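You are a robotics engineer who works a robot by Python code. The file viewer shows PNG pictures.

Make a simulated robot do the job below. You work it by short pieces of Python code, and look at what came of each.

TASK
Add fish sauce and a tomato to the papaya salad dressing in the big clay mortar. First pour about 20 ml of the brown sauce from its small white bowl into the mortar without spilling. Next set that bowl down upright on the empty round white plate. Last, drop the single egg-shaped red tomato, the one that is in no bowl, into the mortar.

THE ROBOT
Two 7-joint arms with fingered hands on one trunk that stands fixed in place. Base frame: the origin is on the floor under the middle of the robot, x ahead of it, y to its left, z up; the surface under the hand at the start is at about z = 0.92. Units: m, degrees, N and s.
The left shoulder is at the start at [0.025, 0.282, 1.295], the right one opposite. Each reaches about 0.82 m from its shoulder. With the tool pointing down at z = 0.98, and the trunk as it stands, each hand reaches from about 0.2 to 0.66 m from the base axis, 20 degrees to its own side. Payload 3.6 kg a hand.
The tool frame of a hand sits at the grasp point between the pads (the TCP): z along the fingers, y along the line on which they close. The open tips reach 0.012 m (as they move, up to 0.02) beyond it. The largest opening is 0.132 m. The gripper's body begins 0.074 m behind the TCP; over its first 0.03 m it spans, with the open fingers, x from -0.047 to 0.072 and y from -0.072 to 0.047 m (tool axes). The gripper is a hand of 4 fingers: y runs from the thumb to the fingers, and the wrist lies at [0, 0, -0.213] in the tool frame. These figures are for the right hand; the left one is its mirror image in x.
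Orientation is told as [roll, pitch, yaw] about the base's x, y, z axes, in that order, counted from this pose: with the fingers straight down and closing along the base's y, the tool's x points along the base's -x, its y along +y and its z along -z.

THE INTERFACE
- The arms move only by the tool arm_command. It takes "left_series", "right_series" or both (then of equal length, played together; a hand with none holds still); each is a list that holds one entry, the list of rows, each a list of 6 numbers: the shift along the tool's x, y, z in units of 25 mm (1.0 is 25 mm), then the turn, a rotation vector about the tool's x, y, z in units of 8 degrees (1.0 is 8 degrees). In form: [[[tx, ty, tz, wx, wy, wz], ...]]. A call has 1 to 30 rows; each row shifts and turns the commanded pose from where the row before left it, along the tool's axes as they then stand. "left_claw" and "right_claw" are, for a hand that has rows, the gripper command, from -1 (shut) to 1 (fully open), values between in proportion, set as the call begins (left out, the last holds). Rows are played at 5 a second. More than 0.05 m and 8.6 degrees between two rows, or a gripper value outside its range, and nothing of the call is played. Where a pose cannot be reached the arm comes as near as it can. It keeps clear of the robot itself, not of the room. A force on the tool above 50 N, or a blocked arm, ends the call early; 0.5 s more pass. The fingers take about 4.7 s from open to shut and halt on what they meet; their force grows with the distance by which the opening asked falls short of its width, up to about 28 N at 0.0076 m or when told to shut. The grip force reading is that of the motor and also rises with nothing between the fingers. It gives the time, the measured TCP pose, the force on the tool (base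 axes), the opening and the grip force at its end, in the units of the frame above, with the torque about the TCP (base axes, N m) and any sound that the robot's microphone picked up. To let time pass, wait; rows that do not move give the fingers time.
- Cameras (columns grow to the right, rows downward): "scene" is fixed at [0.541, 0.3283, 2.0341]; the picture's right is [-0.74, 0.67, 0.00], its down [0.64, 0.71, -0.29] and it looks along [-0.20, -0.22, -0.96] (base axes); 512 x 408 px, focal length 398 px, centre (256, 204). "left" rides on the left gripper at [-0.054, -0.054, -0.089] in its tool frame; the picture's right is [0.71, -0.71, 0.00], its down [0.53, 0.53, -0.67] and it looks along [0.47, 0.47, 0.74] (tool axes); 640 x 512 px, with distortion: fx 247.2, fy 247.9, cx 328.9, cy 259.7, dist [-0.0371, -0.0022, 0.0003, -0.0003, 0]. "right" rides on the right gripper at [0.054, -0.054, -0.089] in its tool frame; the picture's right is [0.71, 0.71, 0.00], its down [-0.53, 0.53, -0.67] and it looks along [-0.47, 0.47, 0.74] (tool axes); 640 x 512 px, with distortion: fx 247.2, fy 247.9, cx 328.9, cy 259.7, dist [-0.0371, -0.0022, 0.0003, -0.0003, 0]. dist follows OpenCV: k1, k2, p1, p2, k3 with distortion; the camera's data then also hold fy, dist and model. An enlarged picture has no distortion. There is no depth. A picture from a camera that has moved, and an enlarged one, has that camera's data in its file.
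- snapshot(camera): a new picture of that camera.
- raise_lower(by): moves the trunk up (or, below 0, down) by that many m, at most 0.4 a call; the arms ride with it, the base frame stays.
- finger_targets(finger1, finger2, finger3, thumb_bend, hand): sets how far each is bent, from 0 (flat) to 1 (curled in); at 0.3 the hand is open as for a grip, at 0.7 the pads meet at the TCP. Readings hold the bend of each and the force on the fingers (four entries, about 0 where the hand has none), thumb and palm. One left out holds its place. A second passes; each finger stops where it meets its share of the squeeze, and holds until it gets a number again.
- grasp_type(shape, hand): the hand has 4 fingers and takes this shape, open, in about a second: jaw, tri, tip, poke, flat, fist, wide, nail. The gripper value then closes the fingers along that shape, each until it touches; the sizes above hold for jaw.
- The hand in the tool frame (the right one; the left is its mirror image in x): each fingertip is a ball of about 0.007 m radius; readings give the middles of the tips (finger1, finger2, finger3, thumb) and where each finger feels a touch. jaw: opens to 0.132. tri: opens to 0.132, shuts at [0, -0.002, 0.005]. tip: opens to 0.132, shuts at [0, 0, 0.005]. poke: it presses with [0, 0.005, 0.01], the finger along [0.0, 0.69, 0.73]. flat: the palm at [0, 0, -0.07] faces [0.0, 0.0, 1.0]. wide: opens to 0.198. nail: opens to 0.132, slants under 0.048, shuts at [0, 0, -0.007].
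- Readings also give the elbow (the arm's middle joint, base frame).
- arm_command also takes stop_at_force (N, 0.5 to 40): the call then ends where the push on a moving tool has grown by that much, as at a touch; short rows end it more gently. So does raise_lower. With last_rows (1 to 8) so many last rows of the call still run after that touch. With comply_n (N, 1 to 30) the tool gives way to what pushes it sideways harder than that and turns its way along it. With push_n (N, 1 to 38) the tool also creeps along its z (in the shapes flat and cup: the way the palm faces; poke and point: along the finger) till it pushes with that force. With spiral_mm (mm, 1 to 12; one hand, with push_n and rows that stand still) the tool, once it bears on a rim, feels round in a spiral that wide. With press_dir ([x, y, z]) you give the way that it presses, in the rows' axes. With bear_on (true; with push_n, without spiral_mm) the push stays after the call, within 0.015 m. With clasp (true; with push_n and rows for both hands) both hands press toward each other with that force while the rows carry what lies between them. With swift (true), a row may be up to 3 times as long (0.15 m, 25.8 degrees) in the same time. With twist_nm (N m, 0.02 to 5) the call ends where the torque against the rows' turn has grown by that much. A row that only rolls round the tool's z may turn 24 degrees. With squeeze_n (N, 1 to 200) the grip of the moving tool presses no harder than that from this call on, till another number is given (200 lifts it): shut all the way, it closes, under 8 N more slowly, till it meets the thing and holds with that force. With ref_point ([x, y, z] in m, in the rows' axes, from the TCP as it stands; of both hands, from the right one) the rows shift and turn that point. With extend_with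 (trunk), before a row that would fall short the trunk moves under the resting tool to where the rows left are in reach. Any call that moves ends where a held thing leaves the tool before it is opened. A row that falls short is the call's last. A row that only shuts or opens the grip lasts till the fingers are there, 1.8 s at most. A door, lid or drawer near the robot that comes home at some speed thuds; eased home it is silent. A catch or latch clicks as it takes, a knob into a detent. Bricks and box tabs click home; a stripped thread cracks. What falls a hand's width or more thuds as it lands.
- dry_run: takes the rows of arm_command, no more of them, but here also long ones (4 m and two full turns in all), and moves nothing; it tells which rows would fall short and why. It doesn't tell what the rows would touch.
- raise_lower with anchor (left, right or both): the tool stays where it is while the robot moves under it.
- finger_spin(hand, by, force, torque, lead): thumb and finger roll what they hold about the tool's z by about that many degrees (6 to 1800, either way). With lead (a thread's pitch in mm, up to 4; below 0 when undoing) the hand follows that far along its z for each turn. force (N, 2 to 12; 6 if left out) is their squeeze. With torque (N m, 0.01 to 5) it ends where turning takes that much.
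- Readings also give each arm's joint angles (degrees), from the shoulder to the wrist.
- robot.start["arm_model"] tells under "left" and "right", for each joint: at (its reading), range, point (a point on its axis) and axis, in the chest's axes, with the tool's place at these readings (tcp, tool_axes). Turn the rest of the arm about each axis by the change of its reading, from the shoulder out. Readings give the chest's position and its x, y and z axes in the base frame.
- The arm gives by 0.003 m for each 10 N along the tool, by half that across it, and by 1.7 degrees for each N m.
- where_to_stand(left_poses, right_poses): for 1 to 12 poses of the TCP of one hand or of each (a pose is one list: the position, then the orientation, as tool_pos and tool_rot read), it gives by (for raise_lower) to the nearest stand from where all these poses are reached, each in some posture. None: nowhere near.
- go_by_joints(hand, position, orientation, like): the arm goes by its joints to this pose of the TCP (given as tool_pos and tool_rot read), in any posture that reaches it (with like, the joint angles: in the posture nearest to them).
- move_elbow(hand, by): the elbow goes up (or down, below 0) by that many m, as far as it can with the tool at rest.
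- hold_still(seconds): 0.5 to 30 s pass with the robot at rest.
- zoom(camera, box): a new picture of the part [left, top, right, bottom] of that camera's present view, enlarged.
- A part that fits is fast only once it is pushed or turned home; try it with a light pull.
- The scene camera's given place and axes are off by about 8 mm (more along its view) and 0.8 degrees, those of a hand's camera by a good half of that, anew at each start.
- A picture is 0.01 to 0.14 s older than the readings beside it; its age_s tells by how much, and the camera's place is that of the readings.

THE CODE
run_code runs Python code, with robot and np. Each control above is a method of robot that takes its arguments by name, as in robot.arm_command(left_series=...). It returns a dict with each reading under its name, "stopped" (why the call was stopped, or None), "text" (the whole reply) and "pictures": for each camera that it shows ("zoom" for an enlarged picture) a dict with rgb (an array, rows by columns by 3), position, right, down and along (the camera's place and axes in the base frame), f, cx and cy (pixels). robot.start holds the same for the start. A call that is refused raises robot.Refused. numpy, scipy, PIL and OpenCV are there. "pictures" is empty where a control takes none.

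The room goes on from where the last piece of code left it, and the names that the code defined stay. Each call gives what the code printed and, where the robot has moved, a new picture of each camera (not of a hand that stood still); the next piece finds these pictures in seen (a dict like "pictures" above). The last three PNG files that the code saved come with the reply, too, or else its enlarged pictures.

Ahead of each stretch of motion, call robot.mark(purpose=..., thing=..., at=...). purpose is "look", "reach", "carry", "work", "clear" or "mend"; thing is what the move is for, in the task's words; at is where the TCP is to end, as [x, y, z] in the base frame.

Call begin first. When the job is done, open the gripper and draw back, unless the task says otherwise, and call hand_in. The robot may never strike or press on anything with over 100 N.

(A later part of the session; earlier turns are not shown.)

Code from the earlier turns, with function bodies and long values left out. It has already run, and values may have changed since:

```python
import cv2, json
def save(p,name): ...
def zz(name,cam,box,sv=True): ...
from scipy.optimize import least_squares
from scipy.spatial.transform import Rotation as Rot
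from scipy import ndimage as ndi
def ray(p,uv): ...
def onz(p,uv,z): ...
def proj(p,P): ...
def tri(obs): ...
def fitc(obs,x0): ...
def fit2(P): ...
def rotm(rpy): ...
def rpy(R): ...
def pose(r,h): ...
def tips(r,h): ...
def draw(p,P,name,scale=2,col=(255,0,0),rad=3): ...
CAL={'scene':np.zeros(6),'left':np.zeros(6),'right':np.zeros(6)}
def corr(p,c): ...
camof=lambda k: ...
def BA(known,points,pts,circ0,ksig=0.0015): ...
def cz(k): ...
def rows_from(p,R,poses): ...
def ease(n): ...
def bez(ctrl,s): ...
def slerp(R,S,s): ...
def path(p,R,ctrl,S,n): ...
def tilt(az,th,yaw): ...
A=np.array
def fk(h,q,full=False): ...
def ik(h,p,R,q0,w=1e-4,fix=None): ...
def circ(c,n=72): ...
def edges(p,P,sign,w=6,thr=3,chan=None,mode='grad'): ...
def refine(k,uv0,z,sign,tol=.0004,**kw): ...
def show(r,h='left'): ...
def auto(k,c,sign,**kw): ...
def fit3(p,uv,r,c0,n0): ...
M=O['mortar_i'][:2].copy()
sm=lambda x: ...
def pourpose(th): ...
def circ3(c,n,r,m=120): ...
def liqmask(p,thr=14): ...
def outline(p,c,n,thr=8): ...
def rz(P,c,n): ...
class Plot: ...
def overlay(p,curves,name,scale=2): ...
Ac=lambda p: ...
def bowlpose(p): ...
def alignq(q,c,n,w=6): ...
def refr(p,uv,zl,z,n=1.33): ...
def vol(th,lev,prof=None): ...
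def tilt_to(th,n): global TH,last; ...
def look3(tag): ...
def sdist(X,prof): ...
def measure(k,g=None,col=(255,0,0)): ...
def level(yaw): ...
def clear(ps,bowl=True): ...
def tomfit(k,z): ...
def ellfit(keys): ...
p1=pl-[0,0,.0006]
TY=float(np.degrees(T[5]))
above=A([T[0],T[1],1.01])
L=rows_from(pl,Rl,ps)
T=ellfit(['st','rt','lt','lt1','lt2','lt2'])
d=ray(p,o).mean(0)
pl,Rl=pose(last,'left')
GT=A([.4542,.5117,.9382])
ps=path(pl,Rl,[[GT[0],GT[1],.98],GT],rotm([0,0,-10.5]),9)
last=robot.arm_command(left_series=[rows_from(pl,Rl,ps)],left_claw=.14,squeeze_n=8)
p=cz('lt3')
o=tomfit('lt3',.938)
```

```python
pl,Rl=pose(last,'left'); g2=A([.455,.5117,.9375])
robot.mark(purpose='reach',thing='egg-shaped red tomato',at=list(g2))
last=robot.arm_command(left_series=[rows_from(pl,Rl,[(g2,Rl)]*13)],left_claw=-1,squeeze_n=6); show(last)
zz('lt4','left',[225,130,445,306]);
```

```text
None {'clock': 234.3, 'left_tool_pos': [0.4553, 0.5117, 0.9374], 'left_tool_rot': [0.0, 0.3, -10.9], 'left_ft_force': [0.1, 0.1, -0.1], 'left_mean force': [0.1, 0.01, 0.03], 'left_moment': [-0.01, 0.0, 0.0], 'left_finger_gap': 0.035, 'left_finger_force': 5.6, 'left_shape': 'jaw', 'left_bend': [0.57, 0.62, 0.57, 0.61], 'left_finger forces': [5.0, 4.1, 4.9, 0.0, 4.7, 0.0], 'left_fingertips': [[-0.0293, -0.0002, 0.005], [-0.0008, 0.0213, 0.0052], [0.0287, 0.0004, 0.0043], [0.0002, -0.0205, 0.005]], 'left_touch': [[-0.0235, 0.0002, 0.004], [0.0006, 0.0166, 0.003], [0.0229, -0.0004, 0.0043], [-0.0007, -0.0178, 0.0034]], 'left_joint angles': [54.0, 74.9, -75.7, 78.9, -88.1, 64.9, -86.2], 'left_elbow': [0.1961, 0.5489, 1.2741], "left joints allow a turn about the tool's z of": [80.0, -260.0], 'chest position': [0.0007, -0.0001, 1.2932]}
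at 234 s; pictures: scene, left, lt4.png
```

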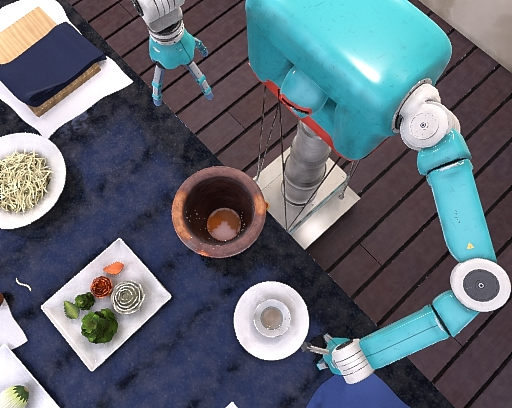

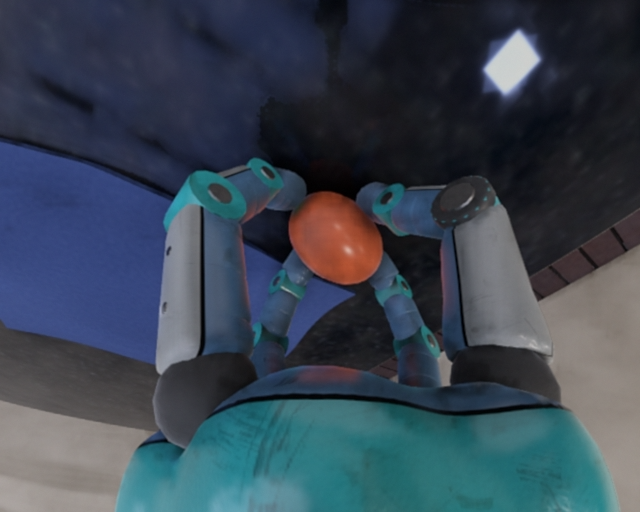

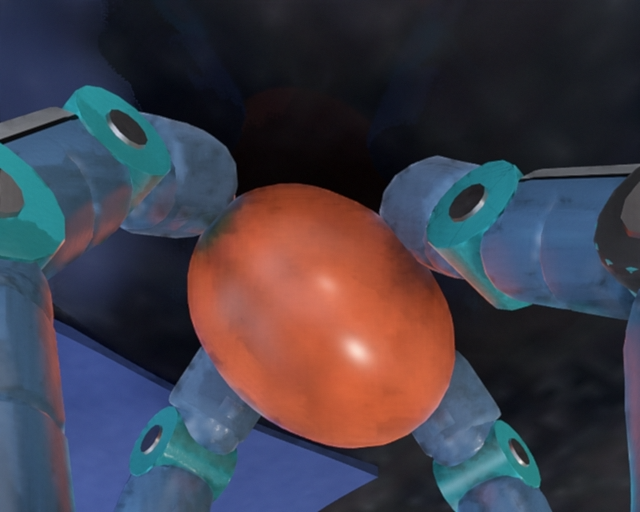

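```python
pl,Rl=pose(last,'left'); end=A([M[0],M[1],1.082])
n=26; s=ease(n); P=bez([pl,pl+[0,0,.16],[.45,.33,1.22],[M[0],M[1]+.03,1.25],[M[0],M[1],1.22],[M[0],M[1],1.17],end],s)
ps=[(P[i],slerp(Rl,rotm([0,0,-11]),s[i])) for i in range(n)]
def clear2(p,R):
    B=A([[x*r,y*r,z] for x,y in((1,0),(0,1),(-1,0),(0,-1)) for r,z in((0,.022),(.037,.012),(.066,-.02),(.06,-.08))]+[[-.072,-.072,-.074]])@R.T+p
    rr=np.linalg.norm(B[:,:2]-M,axis=1); return np.min(np.hypot(rr-.1,B[:,2]-1.116))-.016
cl=A([clear2(*q) for q in ps]); L=rows_from(pl,Rl,ps); d=robot.dry_run(left_series=[L])['text']; print(d,np.abs(L).max(0)); print(np.c_[P,cl][10:])
if 'every row is in reach' in d and cl.min()>.012:
    robot.mark(purpose='carry',thing='egg-shaped red tomato, into the mortar',at=[float(v) for v in end])
    last=robot.arm_command(left_series=[L]); cmd=ps[-1]; show(last); zz('rm5','right',[262,215,412,335])
```

```text
every row is in reach
left fingertips at the last pose, as now bent (base frame): [[0.475, 0.066, 1.077], [0.45, 0.092, 1.077], [0.419, 0.076, 1.076], [0.442, 0.05, 1.077]] [0.2259 1.314  0.9104 0.     0.002  0.0007]
[[0.4516 0.3667 1.1428 0.1226]
 [0.4509 0.3362 1.1596 0.1025]
 [0.4502 0.3043 1.1744 0.0879]
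 [0.4495 0.2715 1.187  0.0708]
 [0.4488 0.2382 1.1971 0.0595]
 [0.4481 0.2048 1.2043 0.0583]
 [0.4474 0.172  1.2083 0.0543]
 [0.4468 0.1403 1.2077 0.0604]
 [0.4463 0.1112 1.2007 0.0605]
 [0.4459 0.0887 1.1845 0.0569]
 [0.4458 0.0772 1.1619 0.0507]
 [0.4457 0.0731 1.1394 0.0382]
 [0.4457 0.0718 1.1196 0.0251]
 [0.4457 0.0715 1.1032 0.0187]
 [0.4457 0.0715 1.0906 0.0184]
 [0.4457 0.0715 1.082  0.0208]]
None {'clock': 240.0, 'left_tool_pos': [0.4473, 0.0714, 1.0818], 'left_tool_rot': [-0.2, -0.4, -10.8], 'left_ft_force': [0.6, 0.0, 0.2], 'left_moment': [0.01, 0.01, 0.0], 'left_finger_gap': 0.0347, 'left_finger_force': 6.4, 'left_shape': 'jaw', 'left_bend': [0.57, 0.62, 0.58, 0.61], 'left_finger forces': [4.8, 4.5, 5.0, 0.0, 5.1, 0.0], 'left_fingertips': [[-0.0288, -0.0001, 0.0051], [-0.0008, 0.0213, 0.0052], [0.0272, -0.0002, 0.0052], [0.0002, -0.0205, 0.005]], 'left_touch': [[-0.0242, -0.0005, 0.0037], [0.0005, 0.0164, 0.0029], [0.0228, 0.0, 0.0042], [0.0002, -0.0165, 0.003]], 'left_joint angles': [86.8, 34.7, -77.6, 93.7, -88.6, 84.6, -24.8], 'left_elbow': [0.3468, 0.3444, 1.3192], "left joints allow a turn about the tool's z of": [140.0, -200.0], 'chest position': [0.0008, -0.0002, 1.2931]}
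at 240 s; pictures: scene, left, rm5.png
```

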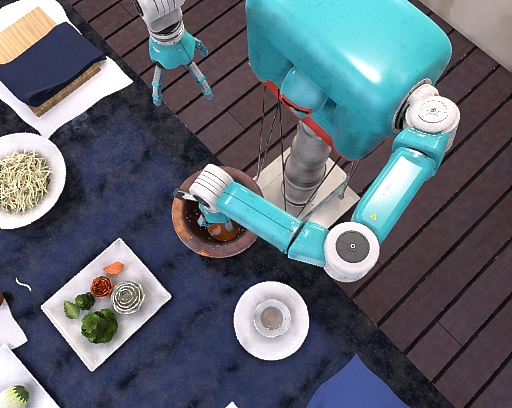

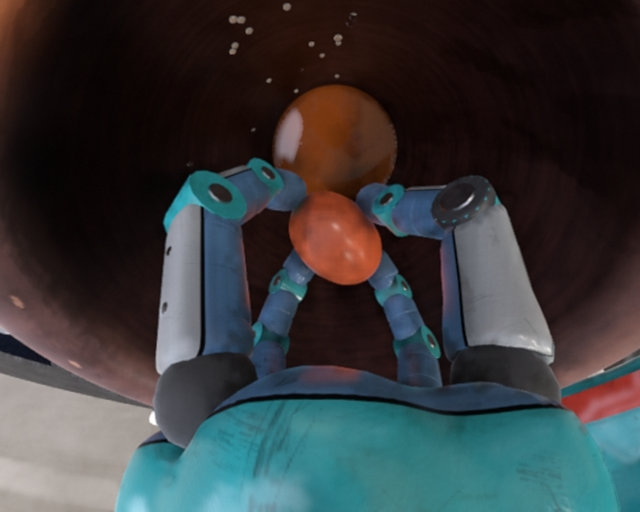

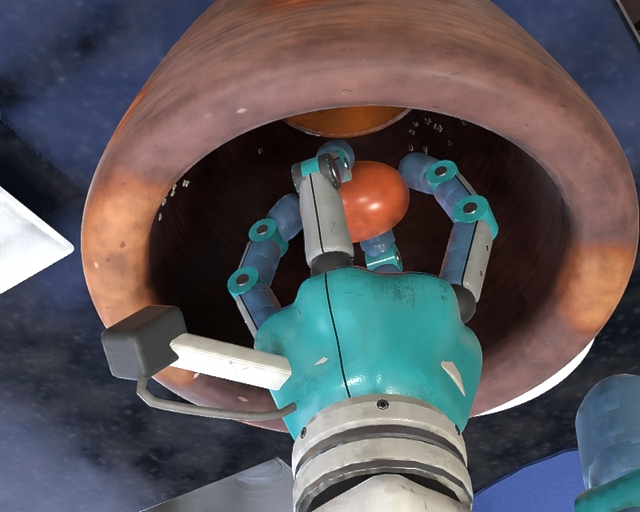

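```python
robot.mark(purpose='clear',thing='egg-shaped red tomato',at=[float(v) for v in end])
last=robot.arm_command(left_series=[[[0]*6]*6],left_claw=-.06); print(last['text'][:700]); print(last['text'][-300:])
```

```text
clock: 242.1
left_tool_pos: [0.447, 0.0713, 1.0813]
left_tool_rot: [-0.1, -0.4, -10.8]
left_ft_force: [-0.5, 0.1, 0.1]
left_mean force: [-0.12, -0.17, 0.01]
left_moment: [0.01, -0.03, -0.01]
left_finger_gap: 0.0623
left_finger_force: 0.1
left_shape: jaw
left_bend: [0.51, 0.52, 0.51, 0.51]
left_finger forces: [0.0, 0.0, 0.0, 0.0, 0.0, 0.0]
left_fingertips: [[-0.0384, -0.0001, 0.0052], [-0.0002, 0.037, 0.0046], [0.0381, 0.0001, 0.0052], [-0.0005, -0.0369, 0.0044]]
left_joint angles: [86.8, 34.7, -77.6, 93.8, -88.6, 84.6, -24.8]
left_elbow: [0.3468, 0.3444, 1.3192]
right_tool_pos: [0.3413, -0.1408, 1.3337]
right_tool_rot: [0.0, -0.2, 10.2]
right_ft_force: [0.1, -0.3, 0.1]
right_mean force: [-0.
.6, -61.7, 108.2, 122.6, -103.7, -17.1]
right_elbow: [0.2853, -0.4101, 1.4636]
left joints allow a turn about the tool's z of: [140.0, -200.0]
trunk travel left (down, up): [-0.57, 0.105]
chest position: [0.0008, -0.0002, 1.2931]
chest axes: [[1.0, 0.0, -0.0037], [0.0, 1.0, 0.0], [0.0037, 0.0, 1.0]]
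at 242 s; pictures: scene, left
```

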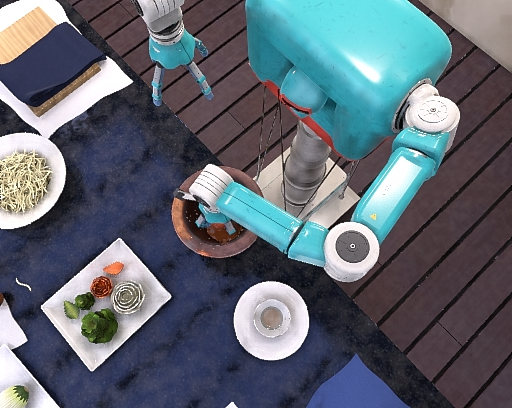

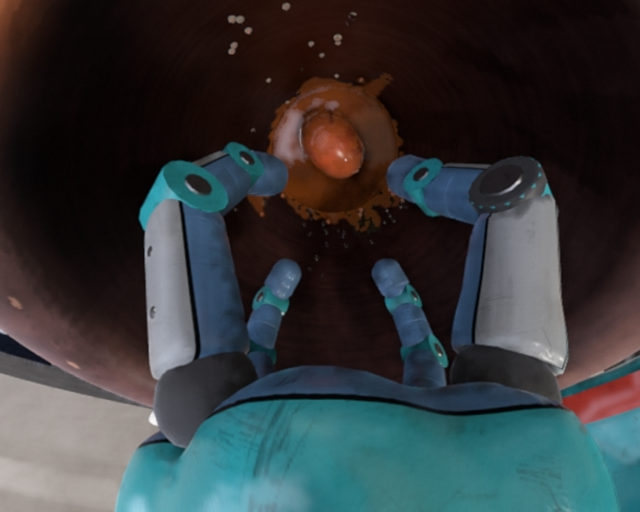

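```python
pl,Rl=pose(last,'left'); fin=A([.35,.33,1.26])
ps=path(pl,Rl,[pl+[0,0,.1],pl+[0,0,.16],pl+[-.01,.04,.19],fin],Rl,14)
L=rows_from(pl,Rl,ps); d=robot.dry_run(left_series=[L])['text']; print(d,A([q[0] for q in ps[:7]]),np.abs(L).max(0))
if 'every row is in reach' in d:
    robot.mark(purpose='clear',thing='big clay mortar',at=list(fin))
    last=robot.arm_command(left_series=[L],left_claw=1); show(last)
    zz('sfin','scene',[160,150,360,380]); zz('smfin','scene',[155,160,285,264]); zz('rmfin','right',[240,120,460,330])
```

```text
every row is in reach
left fingertips at the last pose, as now bent (base frame): [[0.386, 0.322, 1.256], [0.356, 0.365, 1.256], [0.311, 0.336, 1.256], [0.342, 0.293, 1.256]] [[0.447  0.0713 1.093 ]
 [0.447  0.0714 1.1127]
 [0.4468 0.072  1.1391]
 [0.446  0.0747 1.1706]
 [0.443  0.084  1.2048]
 [0.435  0.1073 1.2337]
 [0.4228 0.1413 1.2499]] [0.8046 1.3309 1.3698 0.     0.     0.    ]
None {'clock': 246.3, 'left_tool_pos': [0.3471, 0.3301, 1.261], 'left_tool_rot': [-0.1, -0.3, -10.9], 'left_ft_force': [-0.3, -0.7, -0.2], 'left_moment': [-0.02, -0.02, -0.03], 'left_finger_gap': 0.1312, 'left_finger_force': 0.0, 'left_shape': 'jaw', 'left_bend': [0.29, 0.3, 0.3, 0.31], 'left_finger forces': [0.0, 0.0, 0.0, 0.0, 0.1, 0.0], 'left_fingertips': [[-0.0722, -0.0007, 0.0064], [-0.0003, 0.0727, 0.0054], [0.0718, 0.0, 0.0043], [-0.0003, -0.0715, 0.0053]], 'left_joint angles': [87.4, 87.9, -57.9, 120.1, -64.6, 101.3, -44.7], 'left_elbow': [0.1658, 0.5468, 1.4051], "left joints allow a turn about the tool's z of": [130.0, -220.0], 'chest position': [0.0007, -0.0003, 1.2923]}
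at 246 s; pictures: scene, left, sfin.png, smfin.png, rmfin.png
```

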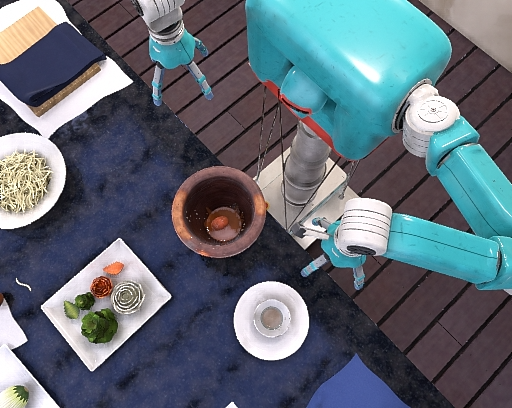

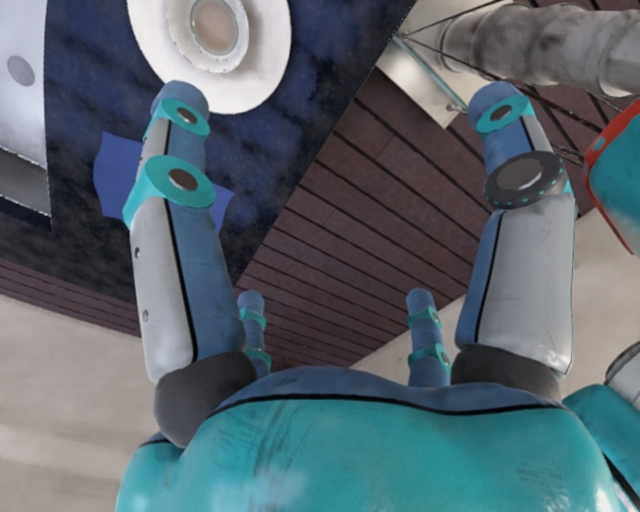

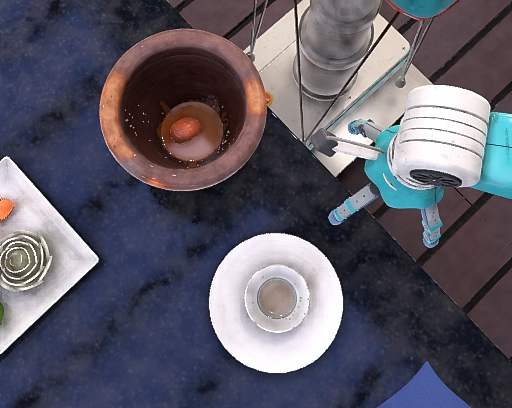

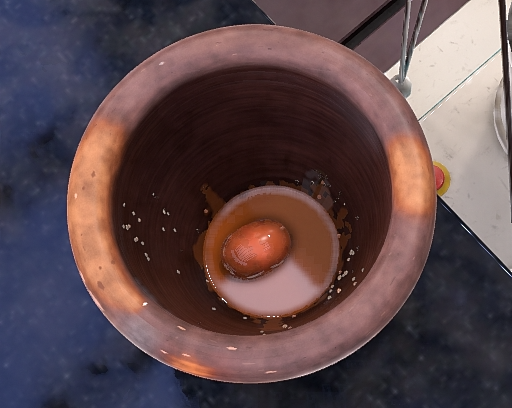

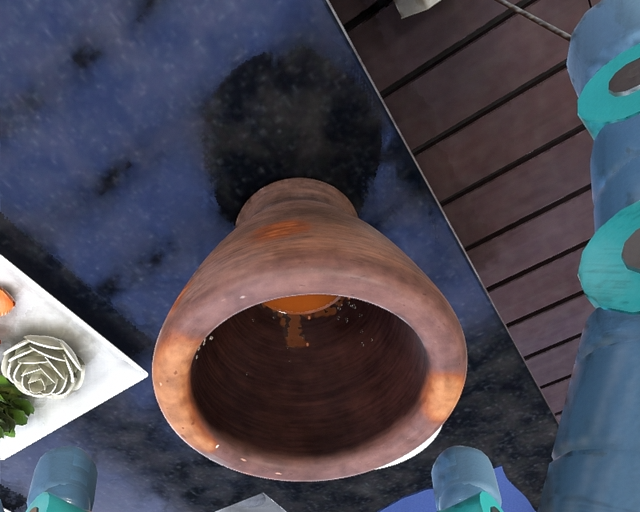

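Request:
hand_in()

```text
Handed in.
```

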